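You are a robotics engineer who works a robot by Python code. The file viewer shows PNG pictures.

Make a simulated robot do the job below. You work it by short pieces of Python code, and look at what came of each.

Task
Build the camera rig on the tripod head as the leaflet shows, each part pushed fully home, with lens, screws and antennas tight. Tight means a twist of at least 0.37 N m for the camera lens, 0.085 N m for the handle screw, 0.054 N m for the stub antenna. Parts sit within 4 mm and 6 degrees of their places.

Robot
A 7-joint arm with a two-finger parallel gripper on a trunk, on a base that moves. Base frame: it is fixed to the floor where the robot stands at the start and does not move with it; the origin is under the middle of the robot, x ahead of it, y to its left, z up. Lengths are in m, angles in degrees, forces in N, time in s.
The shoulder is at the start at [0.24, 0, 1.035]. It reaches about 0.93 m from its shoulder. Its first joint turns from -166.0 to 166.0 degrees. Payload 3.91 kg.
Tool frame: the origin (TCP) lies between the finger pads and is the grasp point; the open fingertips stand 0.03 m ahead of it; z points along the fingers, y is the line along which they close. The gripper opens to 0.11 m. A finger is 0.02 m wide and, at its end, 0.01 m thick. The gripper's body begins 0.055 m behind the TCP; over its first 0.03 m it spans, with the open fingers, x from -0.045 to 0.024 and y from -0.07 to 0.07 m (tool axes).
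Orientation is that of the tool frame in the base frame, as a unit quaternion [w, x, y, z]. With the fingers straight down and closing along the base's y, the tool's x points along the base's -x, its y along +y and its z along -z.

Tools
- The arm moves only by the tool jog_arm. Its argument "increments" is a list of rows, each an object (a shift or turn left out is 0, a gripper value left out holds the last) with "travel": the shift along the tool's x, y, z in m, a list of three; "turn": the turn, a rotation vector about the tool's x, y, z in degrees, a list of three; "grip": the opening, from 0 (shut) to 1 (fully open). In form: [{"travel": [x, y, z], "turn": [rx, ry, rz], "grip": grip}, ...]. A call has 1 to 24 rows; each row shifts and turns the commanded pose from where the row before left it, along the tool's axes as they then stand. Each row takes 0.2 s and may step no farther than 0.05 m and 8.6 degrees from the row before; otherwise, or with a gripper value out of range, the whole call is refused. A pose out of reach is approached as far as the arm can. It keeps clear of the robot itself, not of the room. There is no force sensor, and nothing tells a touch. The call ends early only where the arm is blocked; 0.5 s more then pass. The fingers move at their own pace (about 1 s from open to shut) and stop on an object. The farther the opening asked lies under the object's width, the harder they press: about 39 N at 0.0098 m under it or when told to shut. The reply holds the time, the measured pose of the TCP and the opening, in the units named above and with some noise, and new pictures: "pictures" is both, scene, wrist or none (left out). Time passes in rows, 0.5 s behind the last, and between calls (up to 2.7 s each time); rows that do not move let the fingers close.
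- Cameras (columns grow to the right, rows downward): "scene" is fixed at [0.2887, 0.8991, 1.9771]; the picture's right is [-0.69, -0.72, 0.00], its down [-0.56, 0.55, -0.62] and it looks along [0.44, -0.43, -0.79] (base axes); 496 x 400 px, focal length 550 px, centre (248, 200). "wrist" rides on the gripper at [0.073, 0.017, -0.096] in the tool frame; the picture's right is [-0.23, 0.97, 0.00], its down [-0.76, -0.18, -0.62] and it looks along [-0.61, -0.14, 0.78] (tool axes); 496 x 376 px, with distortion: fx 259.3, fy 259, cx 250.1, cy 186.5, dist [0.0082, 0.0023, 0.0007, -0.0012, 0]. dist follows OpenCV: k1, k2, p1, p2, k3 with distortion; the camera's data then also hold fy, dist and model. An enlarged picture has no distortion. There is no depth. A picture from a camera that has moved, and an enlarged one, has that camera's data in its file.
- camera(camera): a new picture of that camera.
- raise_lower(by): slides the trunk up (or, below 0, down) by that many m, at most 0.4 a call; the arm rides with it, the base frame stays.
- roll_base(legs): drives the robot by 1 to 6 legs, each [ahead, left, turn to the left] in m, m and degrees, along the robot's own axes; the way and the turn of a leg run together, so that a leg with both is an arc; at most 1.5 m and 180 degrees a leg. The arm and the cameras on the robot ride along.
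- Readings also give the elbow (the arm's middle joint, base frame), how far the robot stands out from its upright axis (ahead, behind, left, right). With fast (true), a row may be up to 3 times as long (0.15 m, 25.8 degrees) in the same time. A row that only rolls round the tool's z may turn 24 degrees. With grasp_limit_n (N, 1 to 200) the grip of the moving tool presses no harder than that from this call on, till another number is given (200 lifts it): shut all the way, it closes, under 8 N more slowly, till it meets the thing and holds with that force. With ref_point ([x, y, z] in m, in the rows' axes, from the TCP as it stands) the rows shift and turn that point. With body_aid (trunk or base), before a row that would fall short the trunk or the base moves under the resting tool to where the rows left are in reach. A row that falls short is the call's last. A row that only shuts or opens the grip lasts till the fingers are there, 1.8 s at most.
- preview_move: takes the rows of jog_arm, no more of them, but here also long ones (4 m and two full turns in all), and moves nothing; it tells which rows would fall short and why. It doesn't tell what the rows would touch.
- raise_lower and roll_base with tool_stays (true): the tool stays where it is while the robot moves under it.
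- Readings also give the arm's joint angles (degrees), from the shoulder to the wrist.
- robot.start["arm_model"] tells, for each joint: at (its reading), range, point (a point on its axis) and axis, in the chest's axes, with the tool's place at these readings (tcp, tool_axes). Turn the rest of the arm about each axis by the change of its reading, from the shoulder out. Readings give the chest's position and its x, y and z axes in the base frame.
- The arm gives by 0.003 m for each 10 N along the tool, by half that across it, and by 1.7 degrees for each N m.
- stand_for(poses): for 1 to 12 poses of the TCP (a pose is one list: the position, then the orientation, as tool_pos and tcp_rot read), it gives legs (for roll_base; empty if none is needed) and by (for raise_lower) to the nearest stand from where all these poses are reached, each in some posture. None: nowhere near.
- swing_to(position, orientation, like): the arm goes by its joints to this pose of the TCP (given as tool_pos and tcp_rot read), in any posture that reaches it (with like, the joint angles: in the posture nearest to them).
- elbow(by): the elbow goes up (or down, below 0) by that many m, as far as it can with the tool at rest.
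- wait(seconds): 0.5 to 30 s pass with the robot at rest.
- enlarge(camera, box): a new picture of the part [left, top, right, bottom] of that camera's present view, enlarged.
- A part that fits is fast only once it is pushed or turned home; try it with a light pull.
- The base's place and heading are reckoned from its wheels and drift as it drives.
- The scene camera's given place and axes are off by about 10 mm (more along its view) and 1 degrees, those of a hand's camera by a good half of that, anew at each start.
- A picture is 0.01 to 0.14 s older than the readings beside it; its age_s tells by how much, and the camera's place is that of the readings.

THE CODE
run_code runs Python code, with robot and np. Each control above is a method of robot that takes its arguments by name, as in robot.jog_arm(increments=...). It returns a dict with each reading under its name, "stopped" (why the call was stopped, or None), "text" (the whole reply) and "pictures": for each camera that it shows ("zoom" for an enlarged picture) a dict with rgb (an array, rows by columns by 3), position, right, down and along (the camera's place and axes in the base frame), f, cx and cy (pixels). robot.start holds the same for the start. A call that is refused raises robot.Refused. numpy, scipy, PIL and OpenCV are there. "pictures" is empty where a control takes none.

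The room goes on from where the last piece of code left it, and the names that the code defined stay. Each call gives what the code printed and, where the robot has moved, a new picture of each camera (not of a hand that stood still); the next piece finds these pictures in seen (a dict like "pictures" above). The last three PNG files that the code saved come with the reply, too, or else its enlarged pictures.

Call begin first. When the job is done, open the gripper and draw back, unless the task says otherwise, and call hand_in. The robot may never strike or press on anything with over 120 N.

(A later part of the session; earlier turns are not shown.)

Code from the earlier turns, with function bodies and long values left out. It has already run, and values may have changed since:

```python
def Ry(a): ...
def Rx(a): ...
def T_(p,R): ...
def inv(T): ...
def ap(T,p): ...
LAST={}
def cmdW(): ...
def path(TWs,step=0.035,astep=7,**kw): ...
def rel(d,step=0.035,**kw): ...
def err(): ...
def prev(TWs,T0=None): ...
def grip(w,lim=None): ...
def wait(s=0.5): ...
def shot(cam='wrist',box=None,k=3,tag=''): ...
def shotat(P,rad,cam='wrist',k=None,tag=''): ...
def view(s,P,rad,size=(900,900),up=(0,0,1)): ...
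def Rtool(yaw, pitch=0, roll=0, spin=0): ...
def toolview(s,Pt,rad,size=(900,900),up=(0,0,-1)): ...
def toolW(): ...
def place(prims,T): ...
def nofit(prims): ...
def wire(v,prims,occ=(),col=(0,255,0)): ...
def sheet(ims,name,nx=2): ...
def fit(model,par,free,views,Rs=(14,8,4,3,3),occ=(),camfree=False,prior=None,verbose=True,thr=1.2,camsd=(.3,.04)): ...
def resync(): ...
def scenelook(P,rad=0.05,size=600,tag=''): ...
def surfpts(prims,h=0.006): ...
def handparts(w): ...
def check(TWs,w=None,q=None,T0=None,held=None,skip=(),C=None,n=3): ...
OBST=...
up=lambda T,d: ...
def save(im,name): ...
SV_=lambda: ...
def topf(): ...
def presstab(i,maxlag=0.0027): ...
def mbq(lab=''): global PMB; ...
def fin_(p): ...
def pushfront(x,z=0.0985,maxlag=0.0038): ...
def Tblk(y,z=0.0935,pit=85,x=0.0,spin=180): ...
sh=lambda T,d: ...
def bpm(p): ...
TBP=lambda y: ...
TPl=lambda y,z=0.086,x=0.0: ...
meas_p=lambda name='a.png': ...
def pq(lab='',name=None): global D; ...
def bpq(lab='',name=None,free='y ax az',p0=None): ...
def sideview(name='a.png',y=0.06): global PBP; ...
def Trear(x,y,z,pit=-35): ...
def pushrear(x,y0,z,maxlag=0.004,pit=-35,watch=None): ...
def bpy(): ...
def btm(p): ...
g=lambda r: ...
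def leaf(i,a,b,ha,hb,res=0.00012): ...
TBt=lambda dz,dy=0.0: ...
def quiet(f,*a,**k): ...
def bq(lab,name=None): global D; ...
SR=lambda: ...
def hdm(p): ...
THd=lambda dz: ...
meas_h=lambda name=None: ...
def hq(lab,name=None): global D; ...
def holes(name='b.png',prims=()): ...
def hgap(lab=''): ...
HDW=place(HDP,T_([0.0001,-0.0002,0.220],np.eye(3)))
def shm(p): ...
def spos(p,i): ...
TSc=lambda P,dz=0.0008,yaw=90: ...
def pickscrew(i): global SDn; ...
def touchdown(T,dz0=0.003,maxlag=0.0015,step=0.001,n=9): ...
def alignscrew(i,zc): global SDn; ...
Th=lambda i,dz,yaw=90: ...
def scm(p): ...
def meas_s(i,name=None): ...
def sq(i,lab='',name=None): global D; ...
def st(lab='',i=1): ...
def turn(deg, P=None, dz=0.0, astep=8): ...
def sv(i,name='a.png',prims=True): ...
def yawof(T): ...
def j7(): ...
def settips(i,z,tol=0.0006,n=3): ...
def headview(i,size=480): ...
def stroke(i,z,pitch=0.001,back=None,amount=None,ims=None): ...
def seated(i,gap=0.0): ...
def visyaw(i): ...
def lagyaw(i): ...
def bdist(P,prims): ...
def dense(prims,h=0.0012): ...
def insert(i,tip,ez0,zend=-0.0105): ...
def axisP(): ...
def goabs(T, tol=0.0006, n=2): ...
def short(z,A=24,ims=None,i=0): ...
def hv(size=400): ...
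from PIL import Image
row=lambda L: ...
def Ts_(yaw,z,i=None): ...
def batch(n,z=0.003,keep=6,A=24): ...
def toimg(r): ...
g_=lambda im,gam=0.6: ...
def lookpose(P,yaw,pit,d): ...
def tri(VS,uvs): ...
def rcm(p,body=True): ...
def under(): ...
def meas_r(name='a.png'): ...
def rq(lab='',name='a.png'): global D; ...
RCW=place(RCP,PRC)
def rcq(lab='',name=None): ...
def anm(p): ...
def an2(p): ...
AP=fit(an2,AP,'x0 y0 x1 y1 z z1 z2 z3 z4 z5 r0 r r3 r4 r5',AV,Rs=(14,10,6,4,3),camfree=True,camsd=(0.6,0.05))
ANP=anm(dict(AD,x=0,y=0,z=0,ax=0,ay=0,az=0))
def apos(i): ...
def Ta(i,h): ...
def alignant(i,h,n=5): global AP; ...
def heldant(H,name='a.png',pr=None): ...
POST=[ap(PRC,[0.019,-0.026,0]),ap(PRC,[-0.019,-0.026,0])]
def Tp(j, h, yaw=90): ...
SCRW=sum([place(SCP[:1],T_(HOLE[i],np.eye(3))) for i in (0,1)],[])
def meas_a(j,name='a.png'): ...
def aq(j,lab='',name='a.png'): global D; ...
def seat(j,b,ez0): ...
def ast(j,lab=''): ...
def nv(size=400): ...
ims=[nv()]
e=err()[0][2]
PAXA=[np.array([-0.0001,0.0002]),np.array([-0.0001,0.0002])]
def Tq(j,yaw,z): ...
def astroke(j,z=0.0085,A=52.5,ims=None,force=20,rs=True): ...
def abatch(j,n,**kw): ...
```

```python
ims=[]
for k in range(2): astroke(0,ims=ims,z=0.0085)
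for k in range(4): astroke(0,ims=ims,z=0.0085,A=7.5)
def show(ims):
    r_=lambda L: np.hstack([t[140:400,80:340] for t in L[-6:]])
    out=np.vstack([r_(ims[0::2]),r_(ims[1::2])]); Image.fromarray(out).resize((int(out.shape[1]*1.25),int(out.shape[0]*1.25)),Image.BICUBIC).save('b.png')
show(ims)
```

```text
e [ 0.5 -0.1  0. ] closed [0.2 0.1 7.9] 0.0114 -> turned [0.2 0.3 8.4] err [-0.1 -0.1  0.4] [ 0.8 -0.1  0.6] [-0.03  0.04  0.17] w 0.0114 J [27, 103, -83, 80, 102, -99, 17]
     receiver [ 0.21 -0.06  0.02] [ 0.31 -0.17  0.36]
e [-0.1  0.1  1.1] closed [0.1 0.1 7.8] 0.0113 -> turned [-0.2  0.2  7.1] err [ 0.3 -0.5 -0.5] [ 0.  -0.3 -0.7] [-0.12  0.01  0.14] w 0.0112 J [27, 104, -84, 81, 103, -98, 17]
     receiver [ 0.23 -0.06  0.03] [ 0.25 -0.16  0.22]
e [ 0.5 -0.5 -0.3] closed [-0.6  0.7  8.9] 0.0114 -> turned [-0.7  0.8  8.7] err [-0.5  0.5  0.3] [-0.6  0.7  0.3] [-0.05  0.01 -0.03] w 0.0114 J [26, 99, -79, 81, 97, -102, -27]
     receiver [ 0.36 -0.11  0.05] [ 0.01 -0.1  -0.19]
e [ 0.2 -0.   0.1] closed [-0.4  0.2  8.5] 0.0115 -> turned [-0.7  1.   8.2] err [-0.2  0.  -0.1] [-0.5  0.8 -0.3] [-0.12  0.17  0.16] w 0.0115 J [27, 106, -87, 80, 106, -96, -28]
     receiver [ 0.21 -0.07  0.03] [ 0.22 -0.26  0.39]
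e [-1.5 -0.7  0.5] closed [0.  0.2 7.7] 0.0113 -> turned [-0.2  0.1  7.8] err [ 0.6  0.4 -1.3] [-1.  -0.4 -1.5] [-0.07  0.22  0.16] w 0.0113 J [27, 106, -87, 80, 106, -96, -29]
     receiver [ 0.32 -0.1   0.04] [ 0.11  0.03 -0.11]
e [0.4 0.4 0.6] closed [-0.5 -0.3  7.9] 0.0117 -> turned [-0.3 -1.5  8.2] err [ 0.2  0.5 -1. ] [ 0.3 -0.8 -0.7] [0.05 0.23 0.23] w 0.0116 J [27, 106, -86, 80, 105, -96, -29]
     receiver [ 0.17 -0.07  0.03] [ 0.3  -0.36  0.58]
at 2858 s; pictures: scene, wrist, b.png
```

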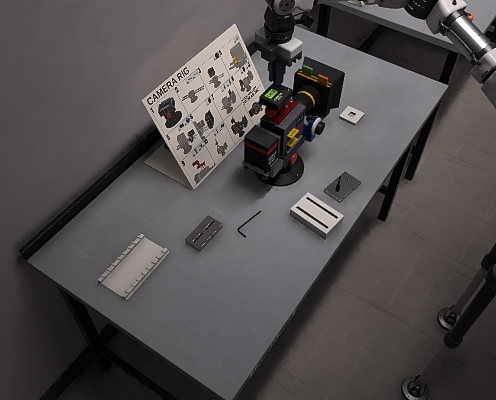

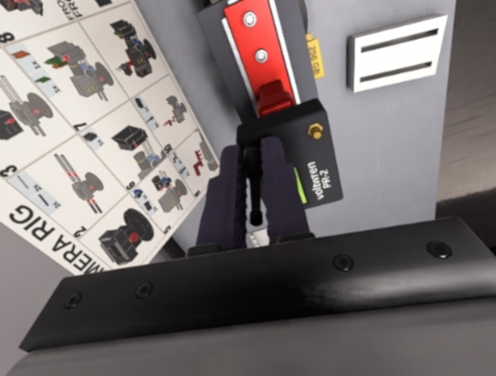

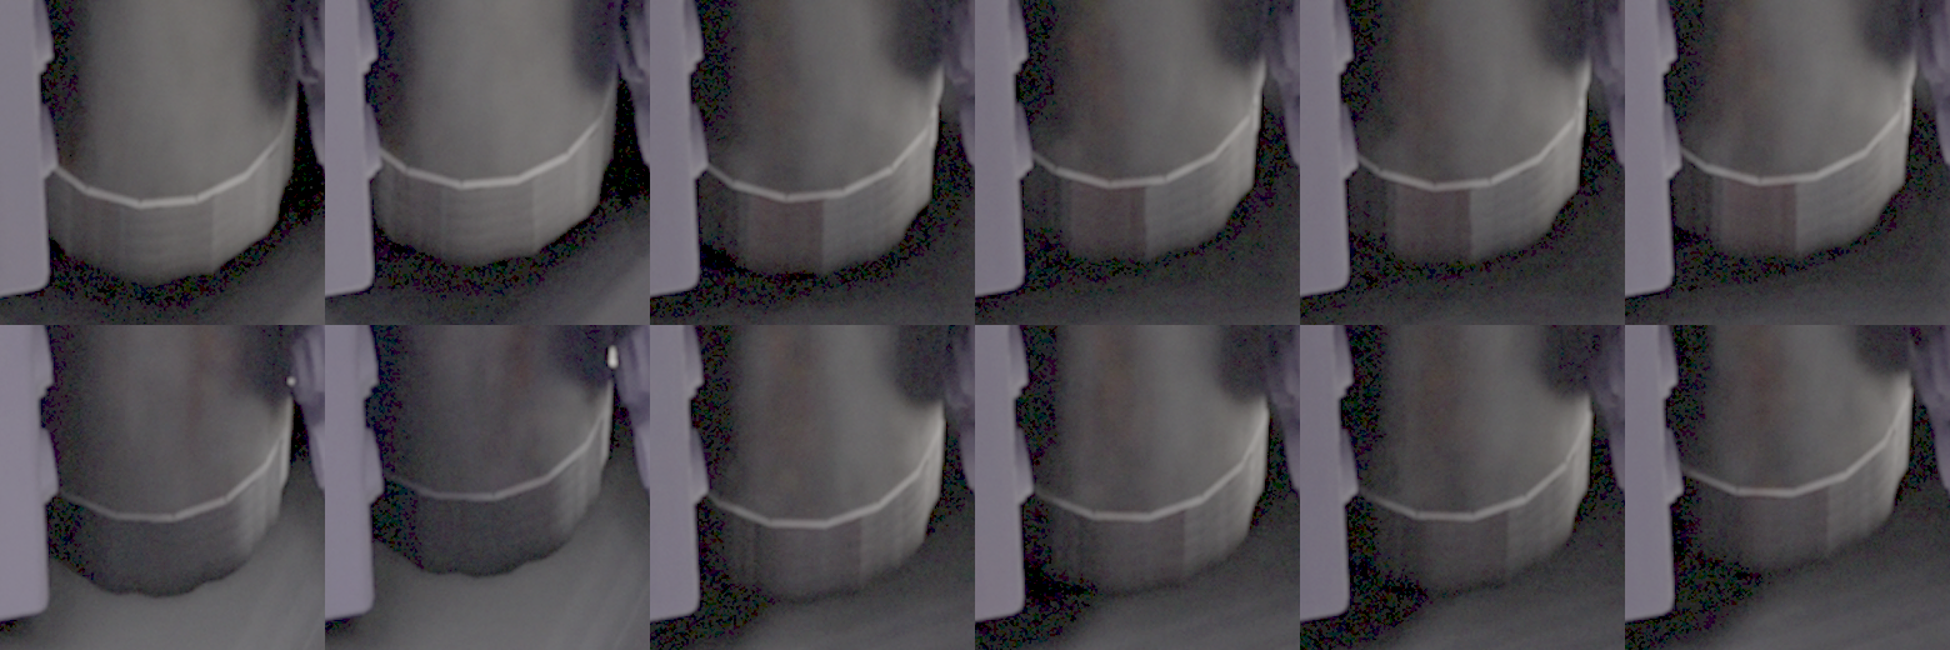

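```python
grip(0.026); wait(0.5); wait(0.5); resync(); path([Tq(0,90,0.012),Tq(0,90,0.04),Tq(0,90,0.075)],0.01); wait(0.5); wait(0.5)
def antq(js,name='a.png'):
    hand=nofit(place([q for n in handparts(LAST['gripper_width']).values() for q in n],toolW())); fing=nofit(place(handparts(LAST['gripper_width'])['fingers'],toolW()))
    c=np.array([0,0.025,0.338]); vs=scenelook(c,0.055,900); s=shotat(c,0.06,k=5); vw=view(s,c,0.055,(1000,900))
    def m(p,v):
        pr=RCW+HDW+SCRW+sum([place(ANP,T_(POST[j]+[0,0,p['h%d'%j]],Rx(p['a%d'%j])@Ry(p['b%d'%j]))) for j in js],[])
        return pr+(hand if v.s['cam']=='scene' else fing)
    par={}
    for j in js: par.update({'h%d'%j:0.0,'a%d'%j:0.0,'b%d'%j:0.0})
    p=fit(m,par,' '.join('h%d'%j for j in js),[vw,vs],Rs=(14,8,5,3),camfree=True,camsd=(0.8,0.05))
    sheet([v.draw(0.45,wire(v,m(p,v))) for v in (vw,vs)],name); return p
p=antq([0])
```

```text
fit n [352, 420] med px 0.87 h0=0.21(0.07)
at 2863 s; pictures: scene, wrist, a.png
```

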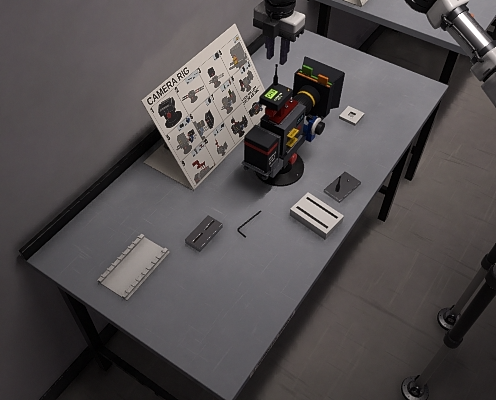

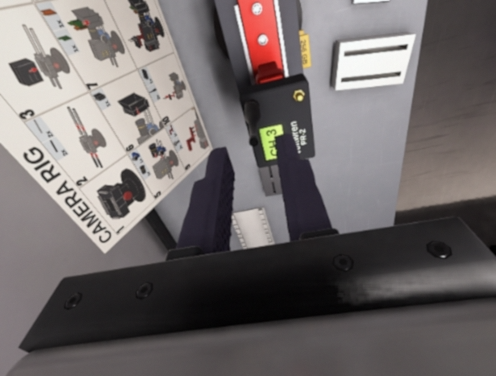

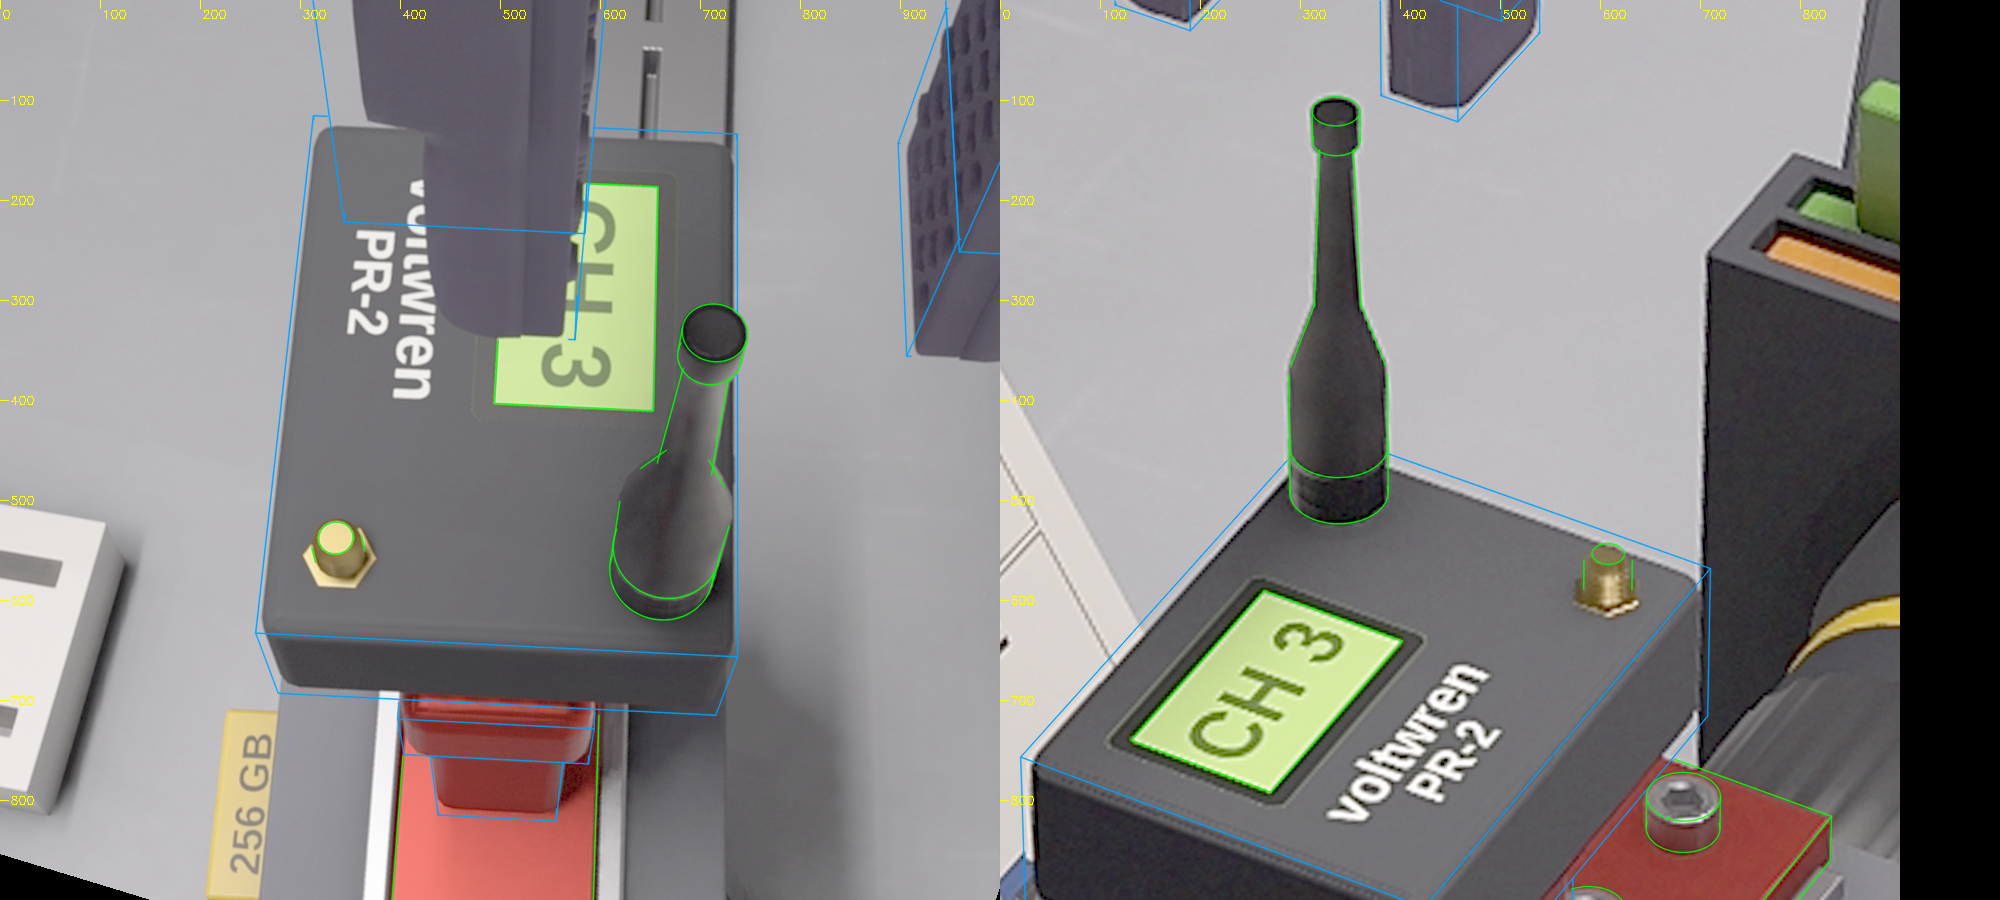

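```python
EXTRA=place(ANP,T_(POST[0],np.eye(3))); rcq.extra=EXTRA; OBST['antA']=EXTRA
AP['z']=0.012; AWH=[0]
grip(0.03)
W=[up(cmdW(),0.012),T_([-0.08,0.01,0.435],Rtool(90,0)),T_([-0.17,-0.01,0.36],Rtool(90,0)),Ta(0,0.15),Ta(0,0.085),Ta(0,0.04),Ta(0,0.0075)]
ok=prev(W); print(ok); c=check(W,0.03); print(c)
if ok.startswith('every') and c>0.005:
    path(W[:5]); wait(0.5); wait(0.5); resync(); path([W[5]],0.01); wait(0.5); q=alignant(0,0.04,2)
    path([up(cmdW(),-0.0325)],0.008); wait(0.5); q=alignant(0,0.0075,6); print(q*1e3)
```

```text
every row is in reach
  -> [0.019 0.019 0.436] [25, 111, -82, 74, 108, -103, -38] margin 12 | fingers-antA 30; arm-antA 147; arm-receiver 207
  -> [-0.08   0.01   0.435] [37, 112, -75, 97, 114, -101, -25] margin 12 | fingers-antA 27; arm-antA 148; arm-receiver 207
  -> [-0.17 -0.01  0.36] [47, 107, -75, 121, 112, -93, -13] margin 13 | arm-antA 164; arm-receiver 182; arm-handle 215
  -> [-0.189 -0.01   0.192] [46, 97, -96, 130, 91, -81, -7] margin 17 | arm-receiver 118; arm-handle 137; arm-body 140
  -> [-0.189 -0.01   0.127] [45, 92, -105, 128, 82, -77, -6] margin 17 | fingers-ant0 28; body-ff 60; body-cards 74
  -> [-0.189 -0.01   0.082] [44, 89, -111, 126, 76, -74, -6] margin 19 | fingers-ant0 12; fingers-ants 40; body-ff 51
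  -> [-0.189 -0.01   0.05 ] [43, 86, -115, 124, 72, -72, -6] margin 22 | fingers-ants 8; fingers-ant0 9; fingers-table 20
0.007500000000000003
antenna base in tool [ 0.17 -0.8  69.98] W [-189.4   -9.3   11.8]
antenna base in tool [-0.23  0.57 70.19] W [-189.3  -10.2   12.3]
antenna base in tool [ 0.52  0.38 36.69] W [-189.6  -10.9   11.9]
antenna base in tool [ 1.08  0.57 37.13] W [-190.   -10.7   12.9]
antenna base in tool [-0.8   0.13 37.53] W [-190.3  -10.4   12.6]
antenna base in tool [-0.87  0.14 37.63] W [-190.3  -10.4   12.5]
antenna base in tool [ 0.03 -0.44 37.57] W [-189.7  -10.1   12.1]
antenna base in tool [-0.01 -0.42 37.59] W [-189.7  -10.1   12.2]
[-0.0083 -0.415  37.5903]
at 2880 s; pictures: scene, wrist, a.png
```

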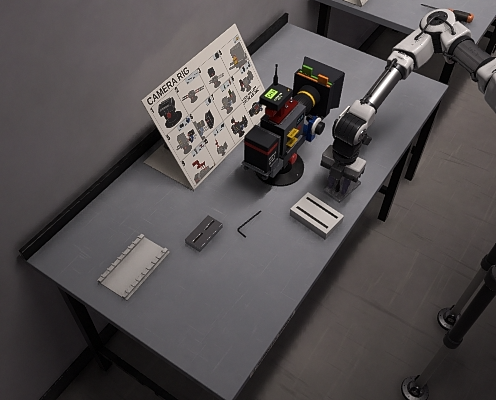

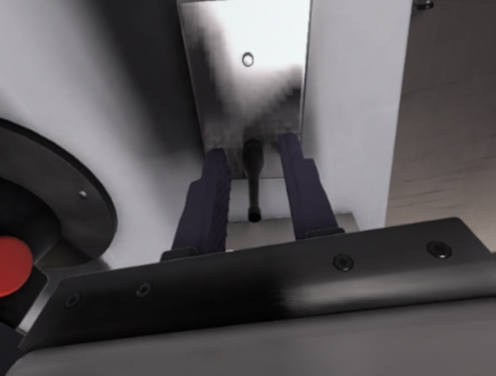

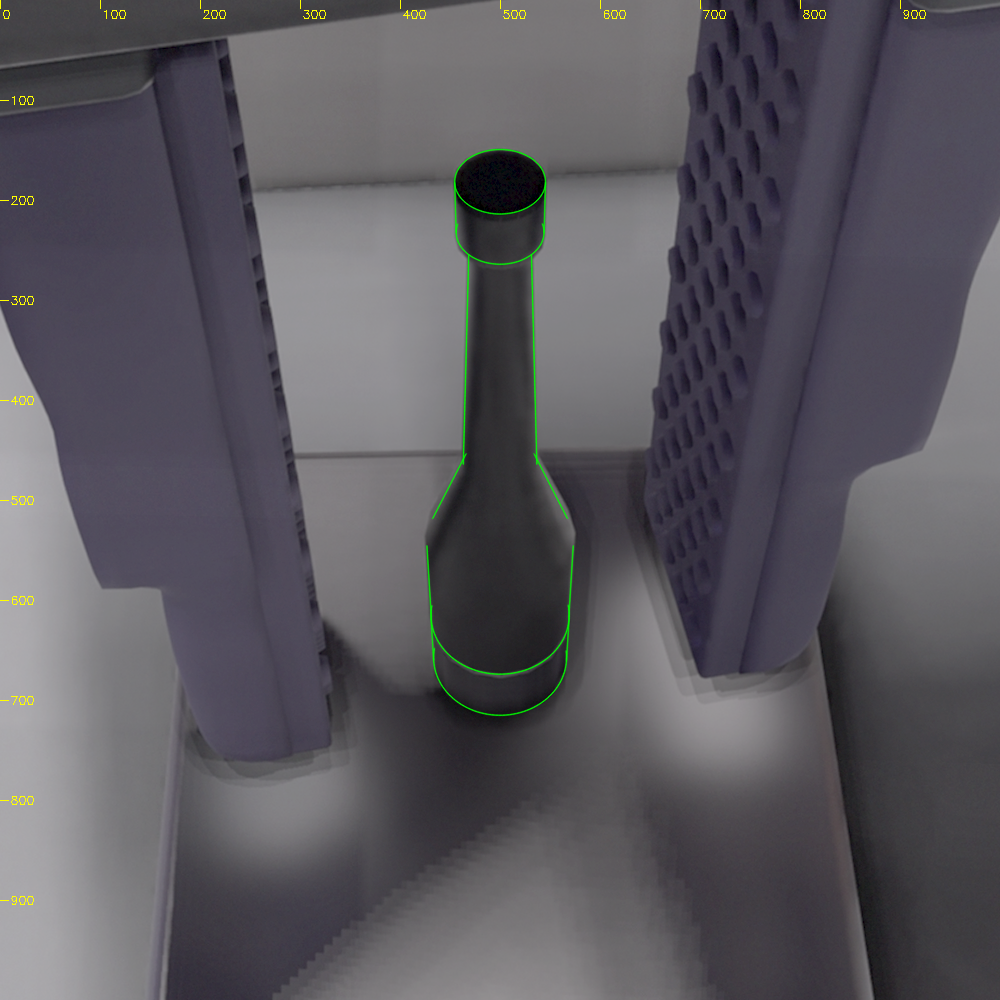

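```python
q=alignant(0,0.0075,1) if False else q
grip(0.018,20); grip(0.0,20); wait(0.5); wait(0.5); print('w',LAST['gripper_width'],err())
zz=ap(inv(toolW()),apos(0))[2]; print(zz)
for k in range(5): rel([0,0,0.003],0.003); print(err()[0].round(1))
rel([0,0,0.03],0.01); wait(0.5); print(LAST['gripper_width'])
HA=T_([0.0,0.0,0.0374],np.diag([1,-1,-1.])); HA=heldant(HA,'a.png',dict(x=1,y=0.5,z=0.3,ax=1,ay=0.7))
del OBST['ant0']
C=cmdW(); W=[T_([C[0,3],C[1,3],0.2],Rtool(90,0)),T_([-0.16,0.0,0.39],Rtool(90,0)),Tp(1,0.03),Tp(1,0.018)]
ok=prev(W); print(ok); c=check(W,0.0112,held=surfpts(place(ANP,HA)))
for yaw in (30,45,60,75,90,105,120,135,150):
    F=ap(Tq(1,yaw,0.008),dense(handparts(0.02)['fingers'])); dz=F[:,2]-POST[0][2]; r=np.interp(dz,[0,0.02,0.03,0.055,0.06],[0.0062,0.0062,0.003,0.003,0.003]); m=dz<0.062
    print(yaw,round((np.hypot(*(F[m,:2]-POST[0][:2]).T)-r[m]).min()*1e3,1),end='; ')
```

```text
w 0.0113 (array([-0.3528,  1.0693, -0.2978]), array([-0.0005,  0.0169, -0.0284]))
0.03748391527053692
[-0.1  1.2  0. ]
[-0.5  0.8 -0.6]
[-0.3  0.9 -1.4]
[-0.5  0.7 -0.4]
[-0.7  0.  -1.2]
0.0113
fit n [168] med px 0.51 x=1.27(0.15) y=-0.08(0.06) z=0.10(0.28) ax=0.13(0.07) ay=0.59(0.16)
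base in tool [ 1.27  0.08 37.3 ] axis in tool [ 0.0103  0.0022 -0.9999]
every row is in reach
  -> [-0.19 -0.01  0.2 ] [46, 98, -96, 130, 92, -81, -7] margin 17 | body-ff 55; held-ants 63; body-cards 75
  -> [-0.16  0.    0.39] [45, 110, -73, 117, 115, -95, -15] margin 14 | arm-receiver 119; arm-handle 142; arm-antA 152
  -> [-0.019  0.02   0.386] [31, 108, -83, 88, 108, -98, -31] margin 15 | fingers-antA 12; held-antA 26; held-receiver 30
  -> [-0.019  0.02   0.374] [31, 107, -83, 89, 107, -97, -30] margin 17 | fingers-antA 12; held-receiver 18; fingers-receiver 25
30 16.7; 45 10.8; 60 3.0; 75 1.9; 90 3.1; 105 1.8; 120 3.3; 135 11.1; 150 16.9;
at 2887 s; pictures: scene, wrist, a.png
```

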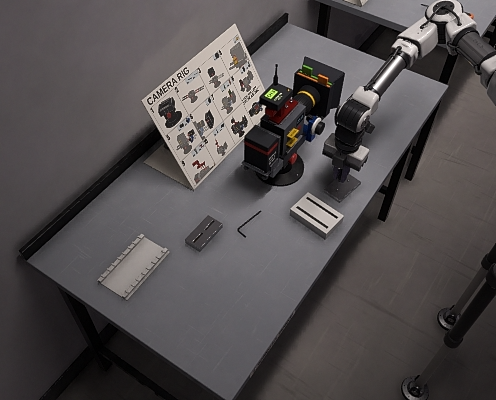

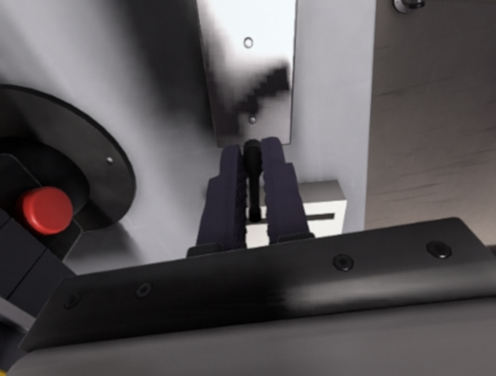

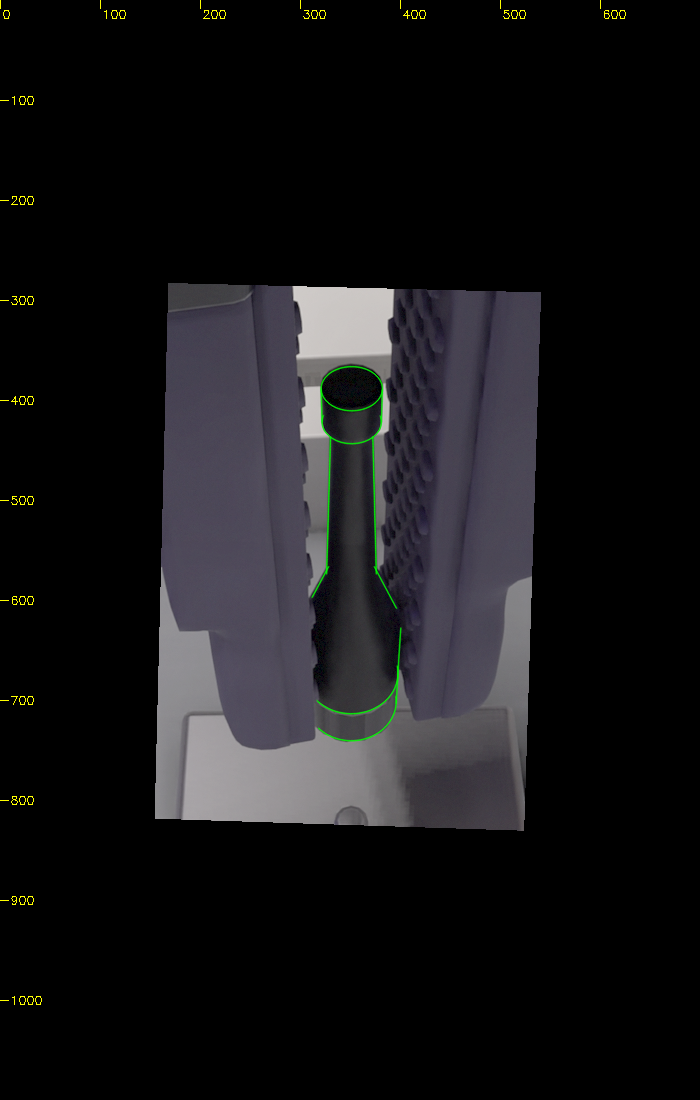

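```python
path(W[:2]); path([T_([-0.06,0.02,0.39],Rtool(90,0))],0.02); path([W[2]],0.01); wait(0.5); wait(0.5); resync(); path([W[3]],0.006); wait(0.5); print(LAST['joint angles'],err())
HA=heldant(HA,None,dict(x=1,y=0.5,z=0.05,ax=1,ay=1.5))
b=aq(1,'start')
for k in range(5):
    e=np.array([0,0,0.0088])-b
    if np.abs(e[:2]).max()<0.0005 and abs(e[2])<0.0009: break
    rel(e*[0.5,0.5,0.75],0.004); wait(0.5); b=aq(1,str(k))
```

```text
[30.5, 103.9, -80.2, 88.8, 103.9, -99.7, -29.5] (array([ 0.3857, -0.2213,  0.058 ]), array([ 0.0434, -0.0122, -0.0787]))
fit n [160] med px 0.64 x=0.02(0.08) y=0.02(0.06) z=0.01(0.05) ax=0.02(0.08) ay=-0.01(0.12)
base in tool [ 1.28  0.06 37.29] axis in tool [ 0.0102  0.0025 -0.9999]
start base [ 0.19 -0.04 17.48] D [ 0.2 -0.2  0.6] | tool z 374.05 err [ 0.4 -0.2  0.1] lean [-0.16 -0.63] w 0.0113
0 base [-0.1  -0.14 10.62] D [-0.   0.7  0.3] | tool z 366.93 err [-0.1  0.5 -0.6] lean [-0.2 -0.6] w 0.0113
1 base [-0.54  0.79  9.63] D [0.2 0.1 0.1] | tool z 365.68 err [-0.3  0.8 -0.4] lean [-0.13 -0.62] w 0.0113
2 base [ 0.23 -0.27  7.78] D [0.2 0.4 1.2] | tool z 365.00 err [ 0.1  0.4 -0.5] lean [-0.17 -0.64] w 0.0113
3 base [ 0.25 -0.34  9.17] D [-0.3  0.1  1.1] | tool z 366.31 err [-0.2 -0.1  0. ] lean [-0.12 -0.62] w 0.0113
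at 2900 s; pictures: scene, wrist, a.png
```

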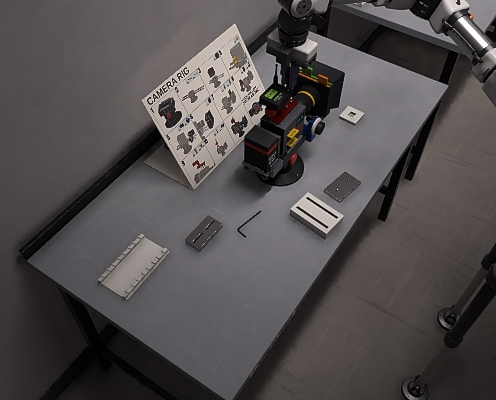

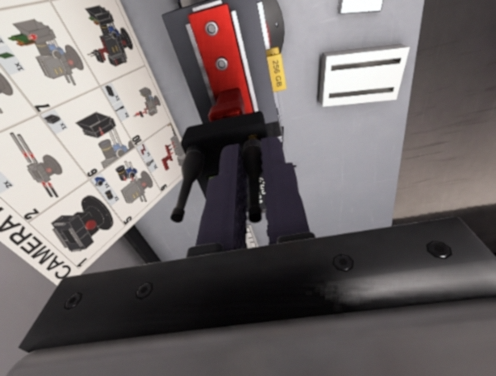

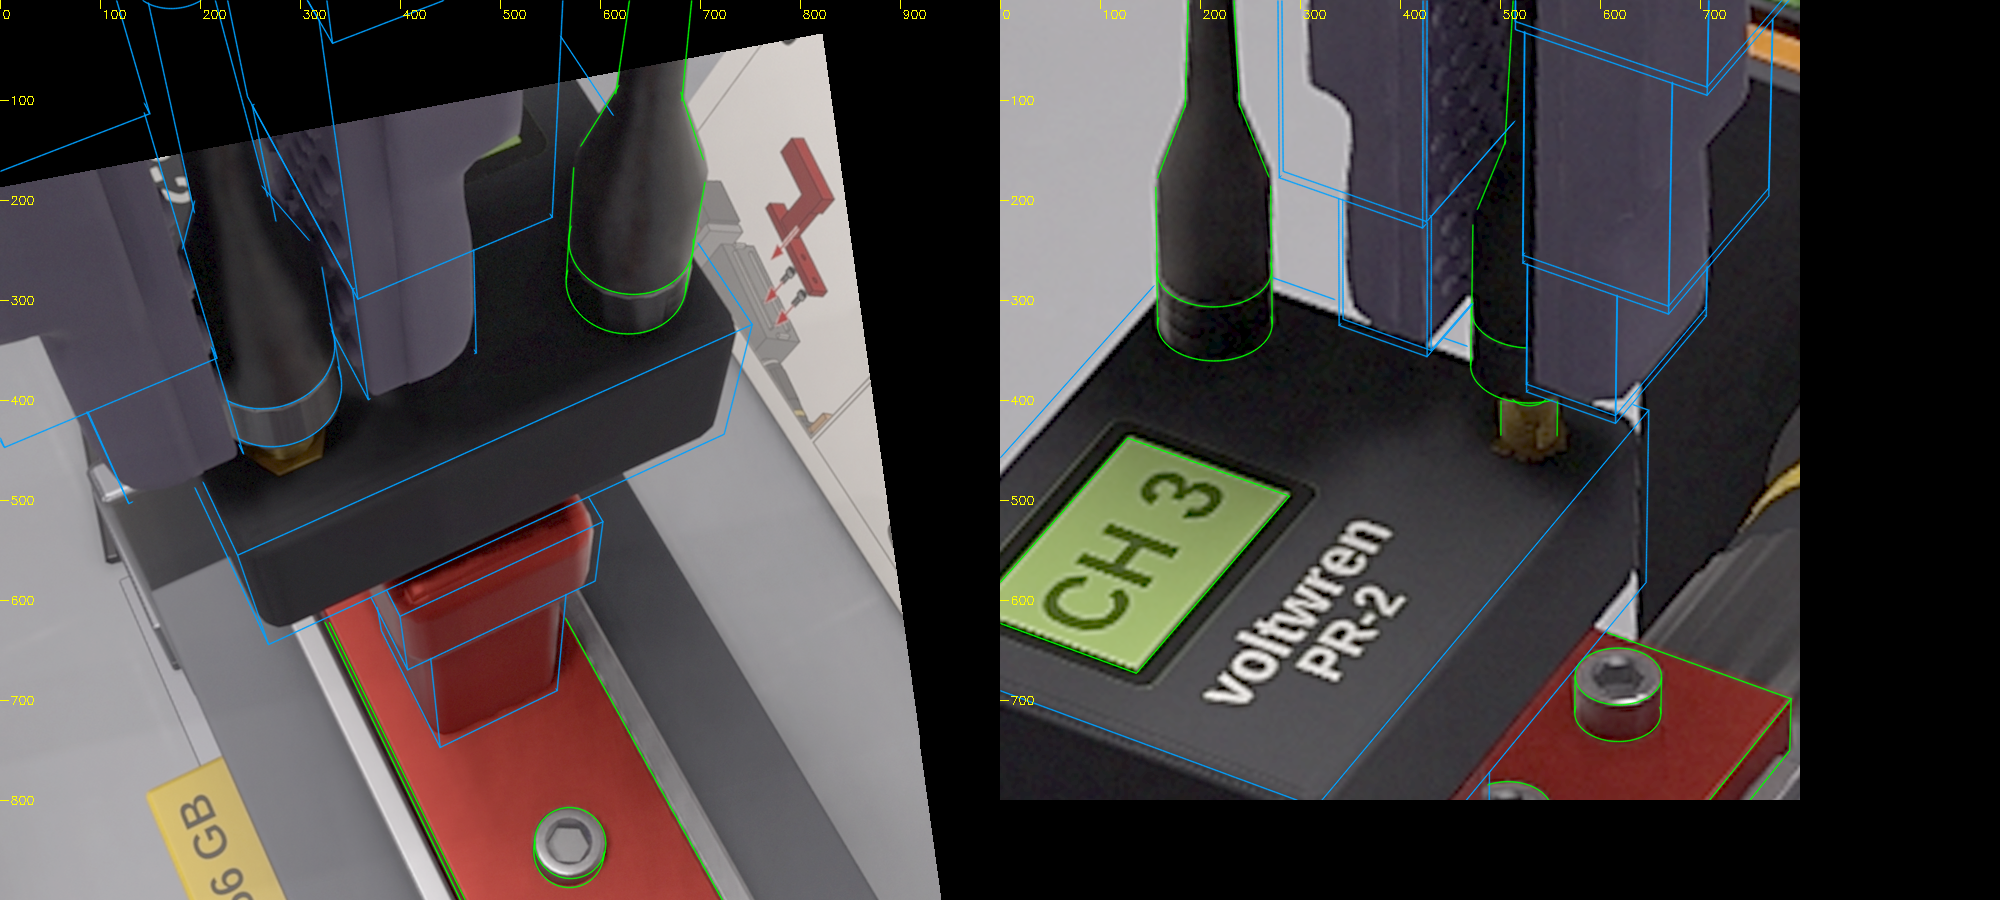

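```python
b=seat(1,b,0.1); rcq('check')
```

```text
0 base [ 0.25 -0.24  7.81] D [-0.1  0.4  1.1] | tool z 364.92 err [-0.   0.2 -0.1] lean [-0.15 -0.64] w 0.0113
1 base [ 0.18 -0.42  7.12] D [0.  0.3 0.6] | tool z 363.74 err [ 0.1 -0.1 -0.1] lean [-0.16 -0.59] w 0.0113
2 base [ 0.21 -0.4   5.85] D [-0.4  0.4  0.5] | tool z 362.35 err [-0.3 -0.2 -0.3] lean [-0.15 -0.6 ] w 0.0113
3 base [-0.32  0.59  4.56] D [ 0.1 -0.5  0.6] | tool z 361.14 err [-0.3 -0.2 -0.3] lean [-0.17 -0.61] w 0.0113
4 base [0.26 0.16 3.57] D [0.2 0.5 0.8] | tool z 360.35 err [0.1 0.6 0.1] lean [-0.15 -0.6 ] w 0.0113
5 base [0.09 0.08 2.5 ] D [ 0.7 -0.5  0.4] | tool z 358.87 err [ 0.5 -0.5 -0.2] lean [-0.13 -0.63] w 0.0109
6 base [-0.08 -0.06  2.61] D [ 0.8 -0.3  0.3] | tool z 358.87 err [ 0.5 -0.4  1. ] lean [-0.13 -0.63] w 0.0109
7 base [0.   0.01 2.42] D [ 0.9 -0.3  0.6] | tool z 358.98 err [ 0.6 -0.4  2.3] lean [-0.15 -0.61] w 0.0109
stop
check receiver [-0.04 -0.1   0.02] [ 0.14 -0.04 -0.06]
at 2908 s; pictures: scene, wrist, a.png
```

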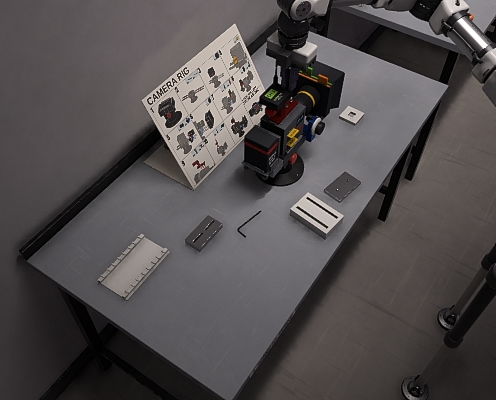

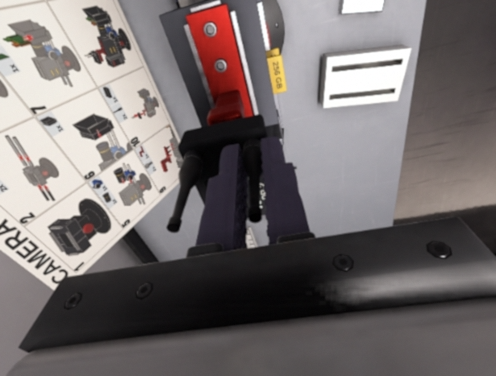

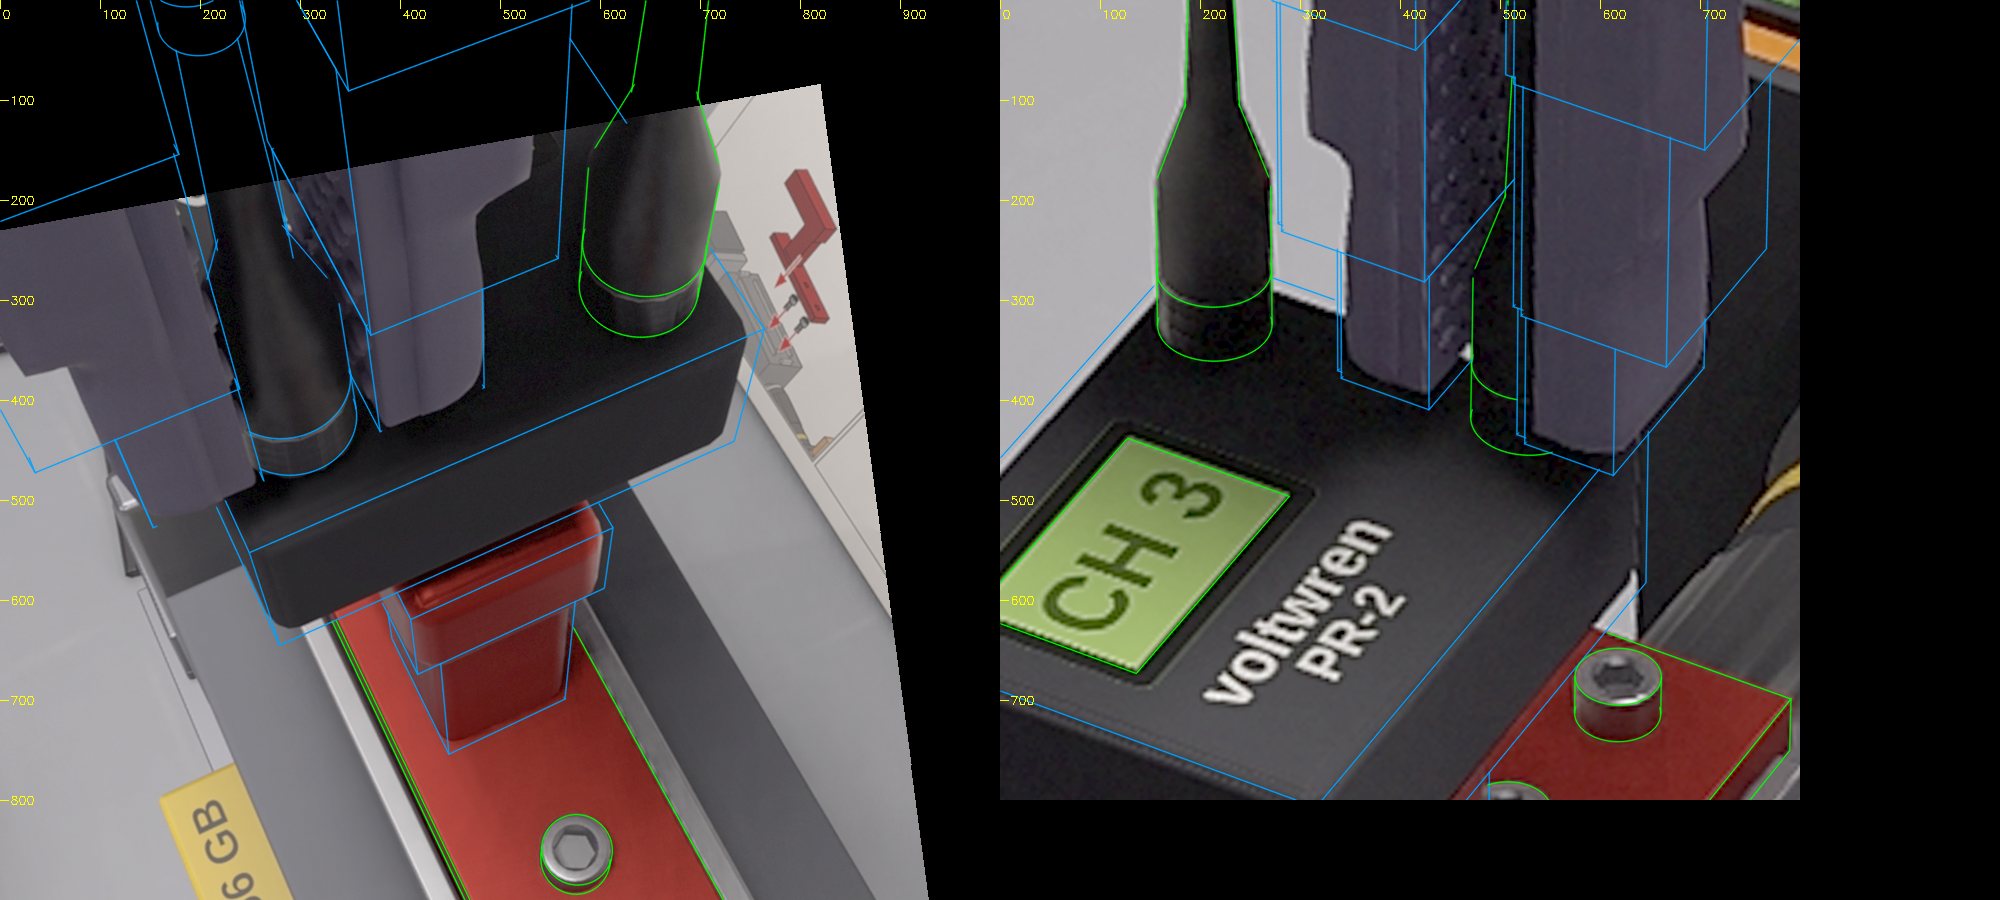

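```python
rel([0,0,0.0004],0.002); wait(0.5)
ims=[nv()]; ast(1,'start')
for k in range(2):
    turn(52.5,ap(cmdW(),[0.0014,0,0.027]),-0.0001); wait(0.5); ast(1,'turned'); ims.append(nv()); rcq()
for k in range(4):
    rel([0,0,0.001],0.002); wait(0.5); ast(1,'pull')
e=err()[0][2]; rel([0,0,e/1e3],0.002); wait(0.5); ast(1,'neutral'); rcq('','a.png')
print((ap(toolW(),[0.0013,0,0.03])-POST[1])*1e3)
save(np.hstack(ims),'b.png')
```

```text
start tips [ 0.91  0.97 10.28] yaw 89.9 err [ 0.6 -0.4  1.9] [ 0.03 -0.01 -0.12] w 0.0109 J [31, 102, -81, 90, 103, -99, -29]
turned tips [ 0.64  0.94 10.21] yaw 37.7 err [-0.8  0.3  1.9] [-0.19 -0.04  0.21] w 0.0109 J [31, 106, -84, 90, 106, -96, 22]
 receiver [-0.   -0.07  0.01] [ 0.07 -0.02 -0.02]
turned tips [ 0.92  0.06 10.73] yaw -14.9 err [-0.8  0.4  2.6] [ 0.19 -0.07  0.12] w 0.0109 J [32, 110, -89, 90, 111, -91, 73]
 receiver [0.83 0.16 0.06] [0.06 0.04 0.06]
pull tips [ 1.14 -0.11 10.92] yaw -14.9 err [-0.5  0.2  1.8] [ 0.25 -0.01  0.11] w 0.0109 J [32, 110, -88, 90, 111, -91, 73]
pull tips [ 1.07 -0.22 10.95] yaw -14.8 err [-0.5  0.1  0.8] [0.23 0.16 0.16] w 0.0109 J [32, 110, -88, 90, 111, -92, 73]
pull tips [ 1.15  0.13 10.53] yaw -14.8 err [-0.4  0.5 -0.6] [0.22 0.26 0.18] w 0.0109 J [31, 110, -88, 89, 111, -92, 73]
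pull tips [ 1.2  -0.05 10.73] yaw -14.9 err [-0.3  0.4 -1.4] [0.07 0.27 0.1 ] w 0.0109 J [31, 110, -88, 89, 111, -92, 73]
neutral tips [ 1.1  -0.06 10.4 ] yaw -14.9 err [-0.5  0.3 -0.3] [0.13 0.13 0.11] w 0.0109 J [32, 110, -88, 90, 111, -92, 73]
 receiver [ 0.26 -0.02  0.03] [ 0.17 -0.03  0.15]
[-0.1554  0.2776 10.4024]
at 2917 s; pictures: scene, wrist, a.png, b.png
```

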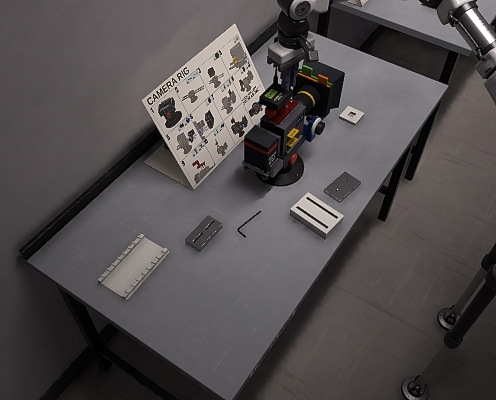

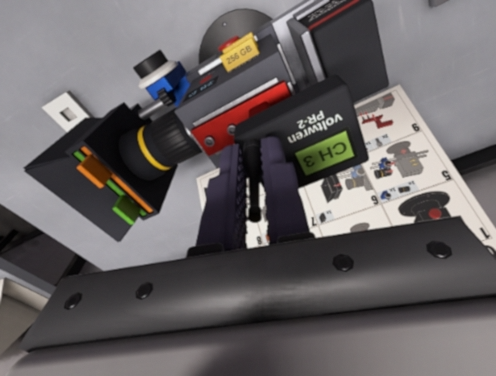

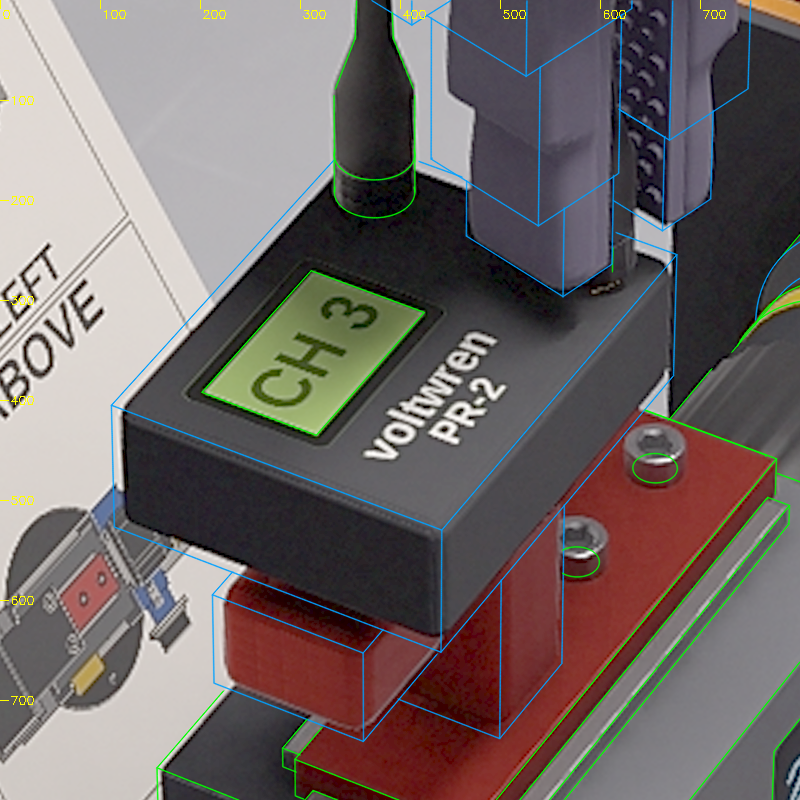

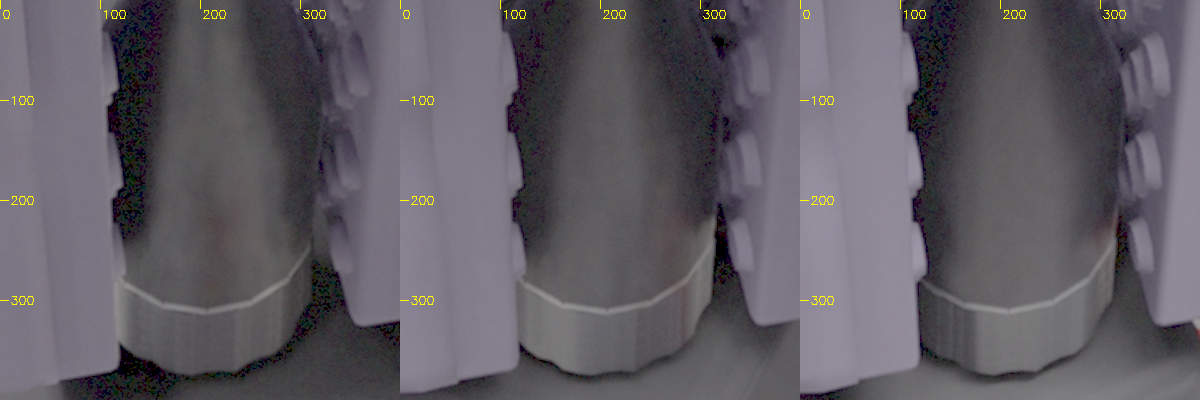

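```python
def astroke(j,z=0.0085,A=52.5,ims=None,force=20,rs=True,c=-5):
    grip(0.02); wait(0.5)
    if rs: wait(0.5); resync()
    C=cmdW(); y0=np.degrees(np.arctan2(-C[1,0],-C[0,0])); n=max(1,int(np.ceil(abs(c+A-y0)/8)))
    path([Tq(j,y0+(c+A-y0)*k/n,z) for k in range(1,n+1)],0.006,8.4)
    e=goabs(Tq(j,c+A,z),0.0006,3); e0=err()[0]
    grip(0.0,force); wait(0.5); w0=LAST['gripper_width']; p0=(ap(toolW(),[0,0,0.03])-POST[j])*1e3
    if ims is not None: ims.append(nv())
    turn(2*A,ap(cmdW(),[0,0,0.03]),-0.0007*2*A/360); wait(0.5)
    p1=(ap(toolW(),[0,0,0.03])-POST[j])*1e3; ee,a=err()
    if ims is not None: ims.append(nv())
    print('e',(e*1e3).round(1),'closed',p0.round(1),w0,'-> turned',p1.round(1),'err',e0.round(1),ee.round(1),a.round(2),'w',LAST['gripper_width'],'J',np.round(LAST['joint angles']).astype(int).tolist()); rcq('    ')
PAXA[1]=np.array([0.0001,0.0001])
grip(0.02); wait(0.5); rcq('open')
abatch(1,5)
```

```text
open receiver [0.42 0.   0.04] [ 0.21 -0.04  0.16]
e [ 0.1 -0.2 -0.4] closed [-0.1  0.5  9.1] 0.0116 -> turned [0.2 0.9 8.9] err [-0.1  0.3  0.4] [0.2 0.7 0.6] [0.22 0.16 0.26] w 0.0116 J [32, 111, -89, 90, 111, -91, 116]
     receiver [-0.83 -0.94  0.1 ] [-0.21  0.23 -0.46]
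e [0.3 0.6 0. ] closed [-0.4 -0.3  8.3] 0.0117 -> turned [ 0.5 -0.2  8.2] err [-0.3 -0.7 -0. ] [ 0.5 -0.3 -0.1] [ 0.11  0.2  -0.18] w 0.0117 J [31, 107, -86, 90, 108, -94, 117]
     receiver [ 0.14 -0.08  0.03] [ 0.15 -0.03 -0.1 ]
e [-0.4 -0.8 -1. ] closed [ 0.  -0.4  7.6] 0.0116 -> turned [-0.2 -0.9  7.3] err [ 0.2 -0.2  0.9] [-0.6 -2.  -1.1] [ 0.07  0.25 -0.27] w 0.0116 J [31, 105, -84, 90, 105, -96, 118]
     receiver [-0.72 -0.44  0.01] [-0.07  0.07 -0.23]
e [ 0.5 -0.2 -0.2] closed [-0.8  0.1  8.8] 0.0115 -> turned [-0.9  0.9  8.4] err [-1.1  1.4  0.1] [-1.7  2.   0.1] [ 0.29  0.07 -0.05] w 0.0115 J [31, 106, -84, 90, 106, -95, 118]
     receiver [-1.05 -1.06  0.12] [-0.48 -0.11 -1.29]
e [-0.5  0.9  0.1] closed [-0.1  0.4  8.6] 0.0117 -> turned [-0.5  0.3  8.2] err [ 1.  -0.9  0.2] [-0.2  0.2  0.2] [ 0.16 -0.24 -0.43] w 0.0116 J [32, 108, -86, 90, 108, -93, 117]
     receiver [-0.87 -0.14 -0.06] [ 0.29 -0.33 -0.7 ]
end receiver [-0.83 -0.25 -0.04] [ 0.28 -0.35 -0.71]
at 2987 s; pictures: scene, wrist, b.png, a.png
```

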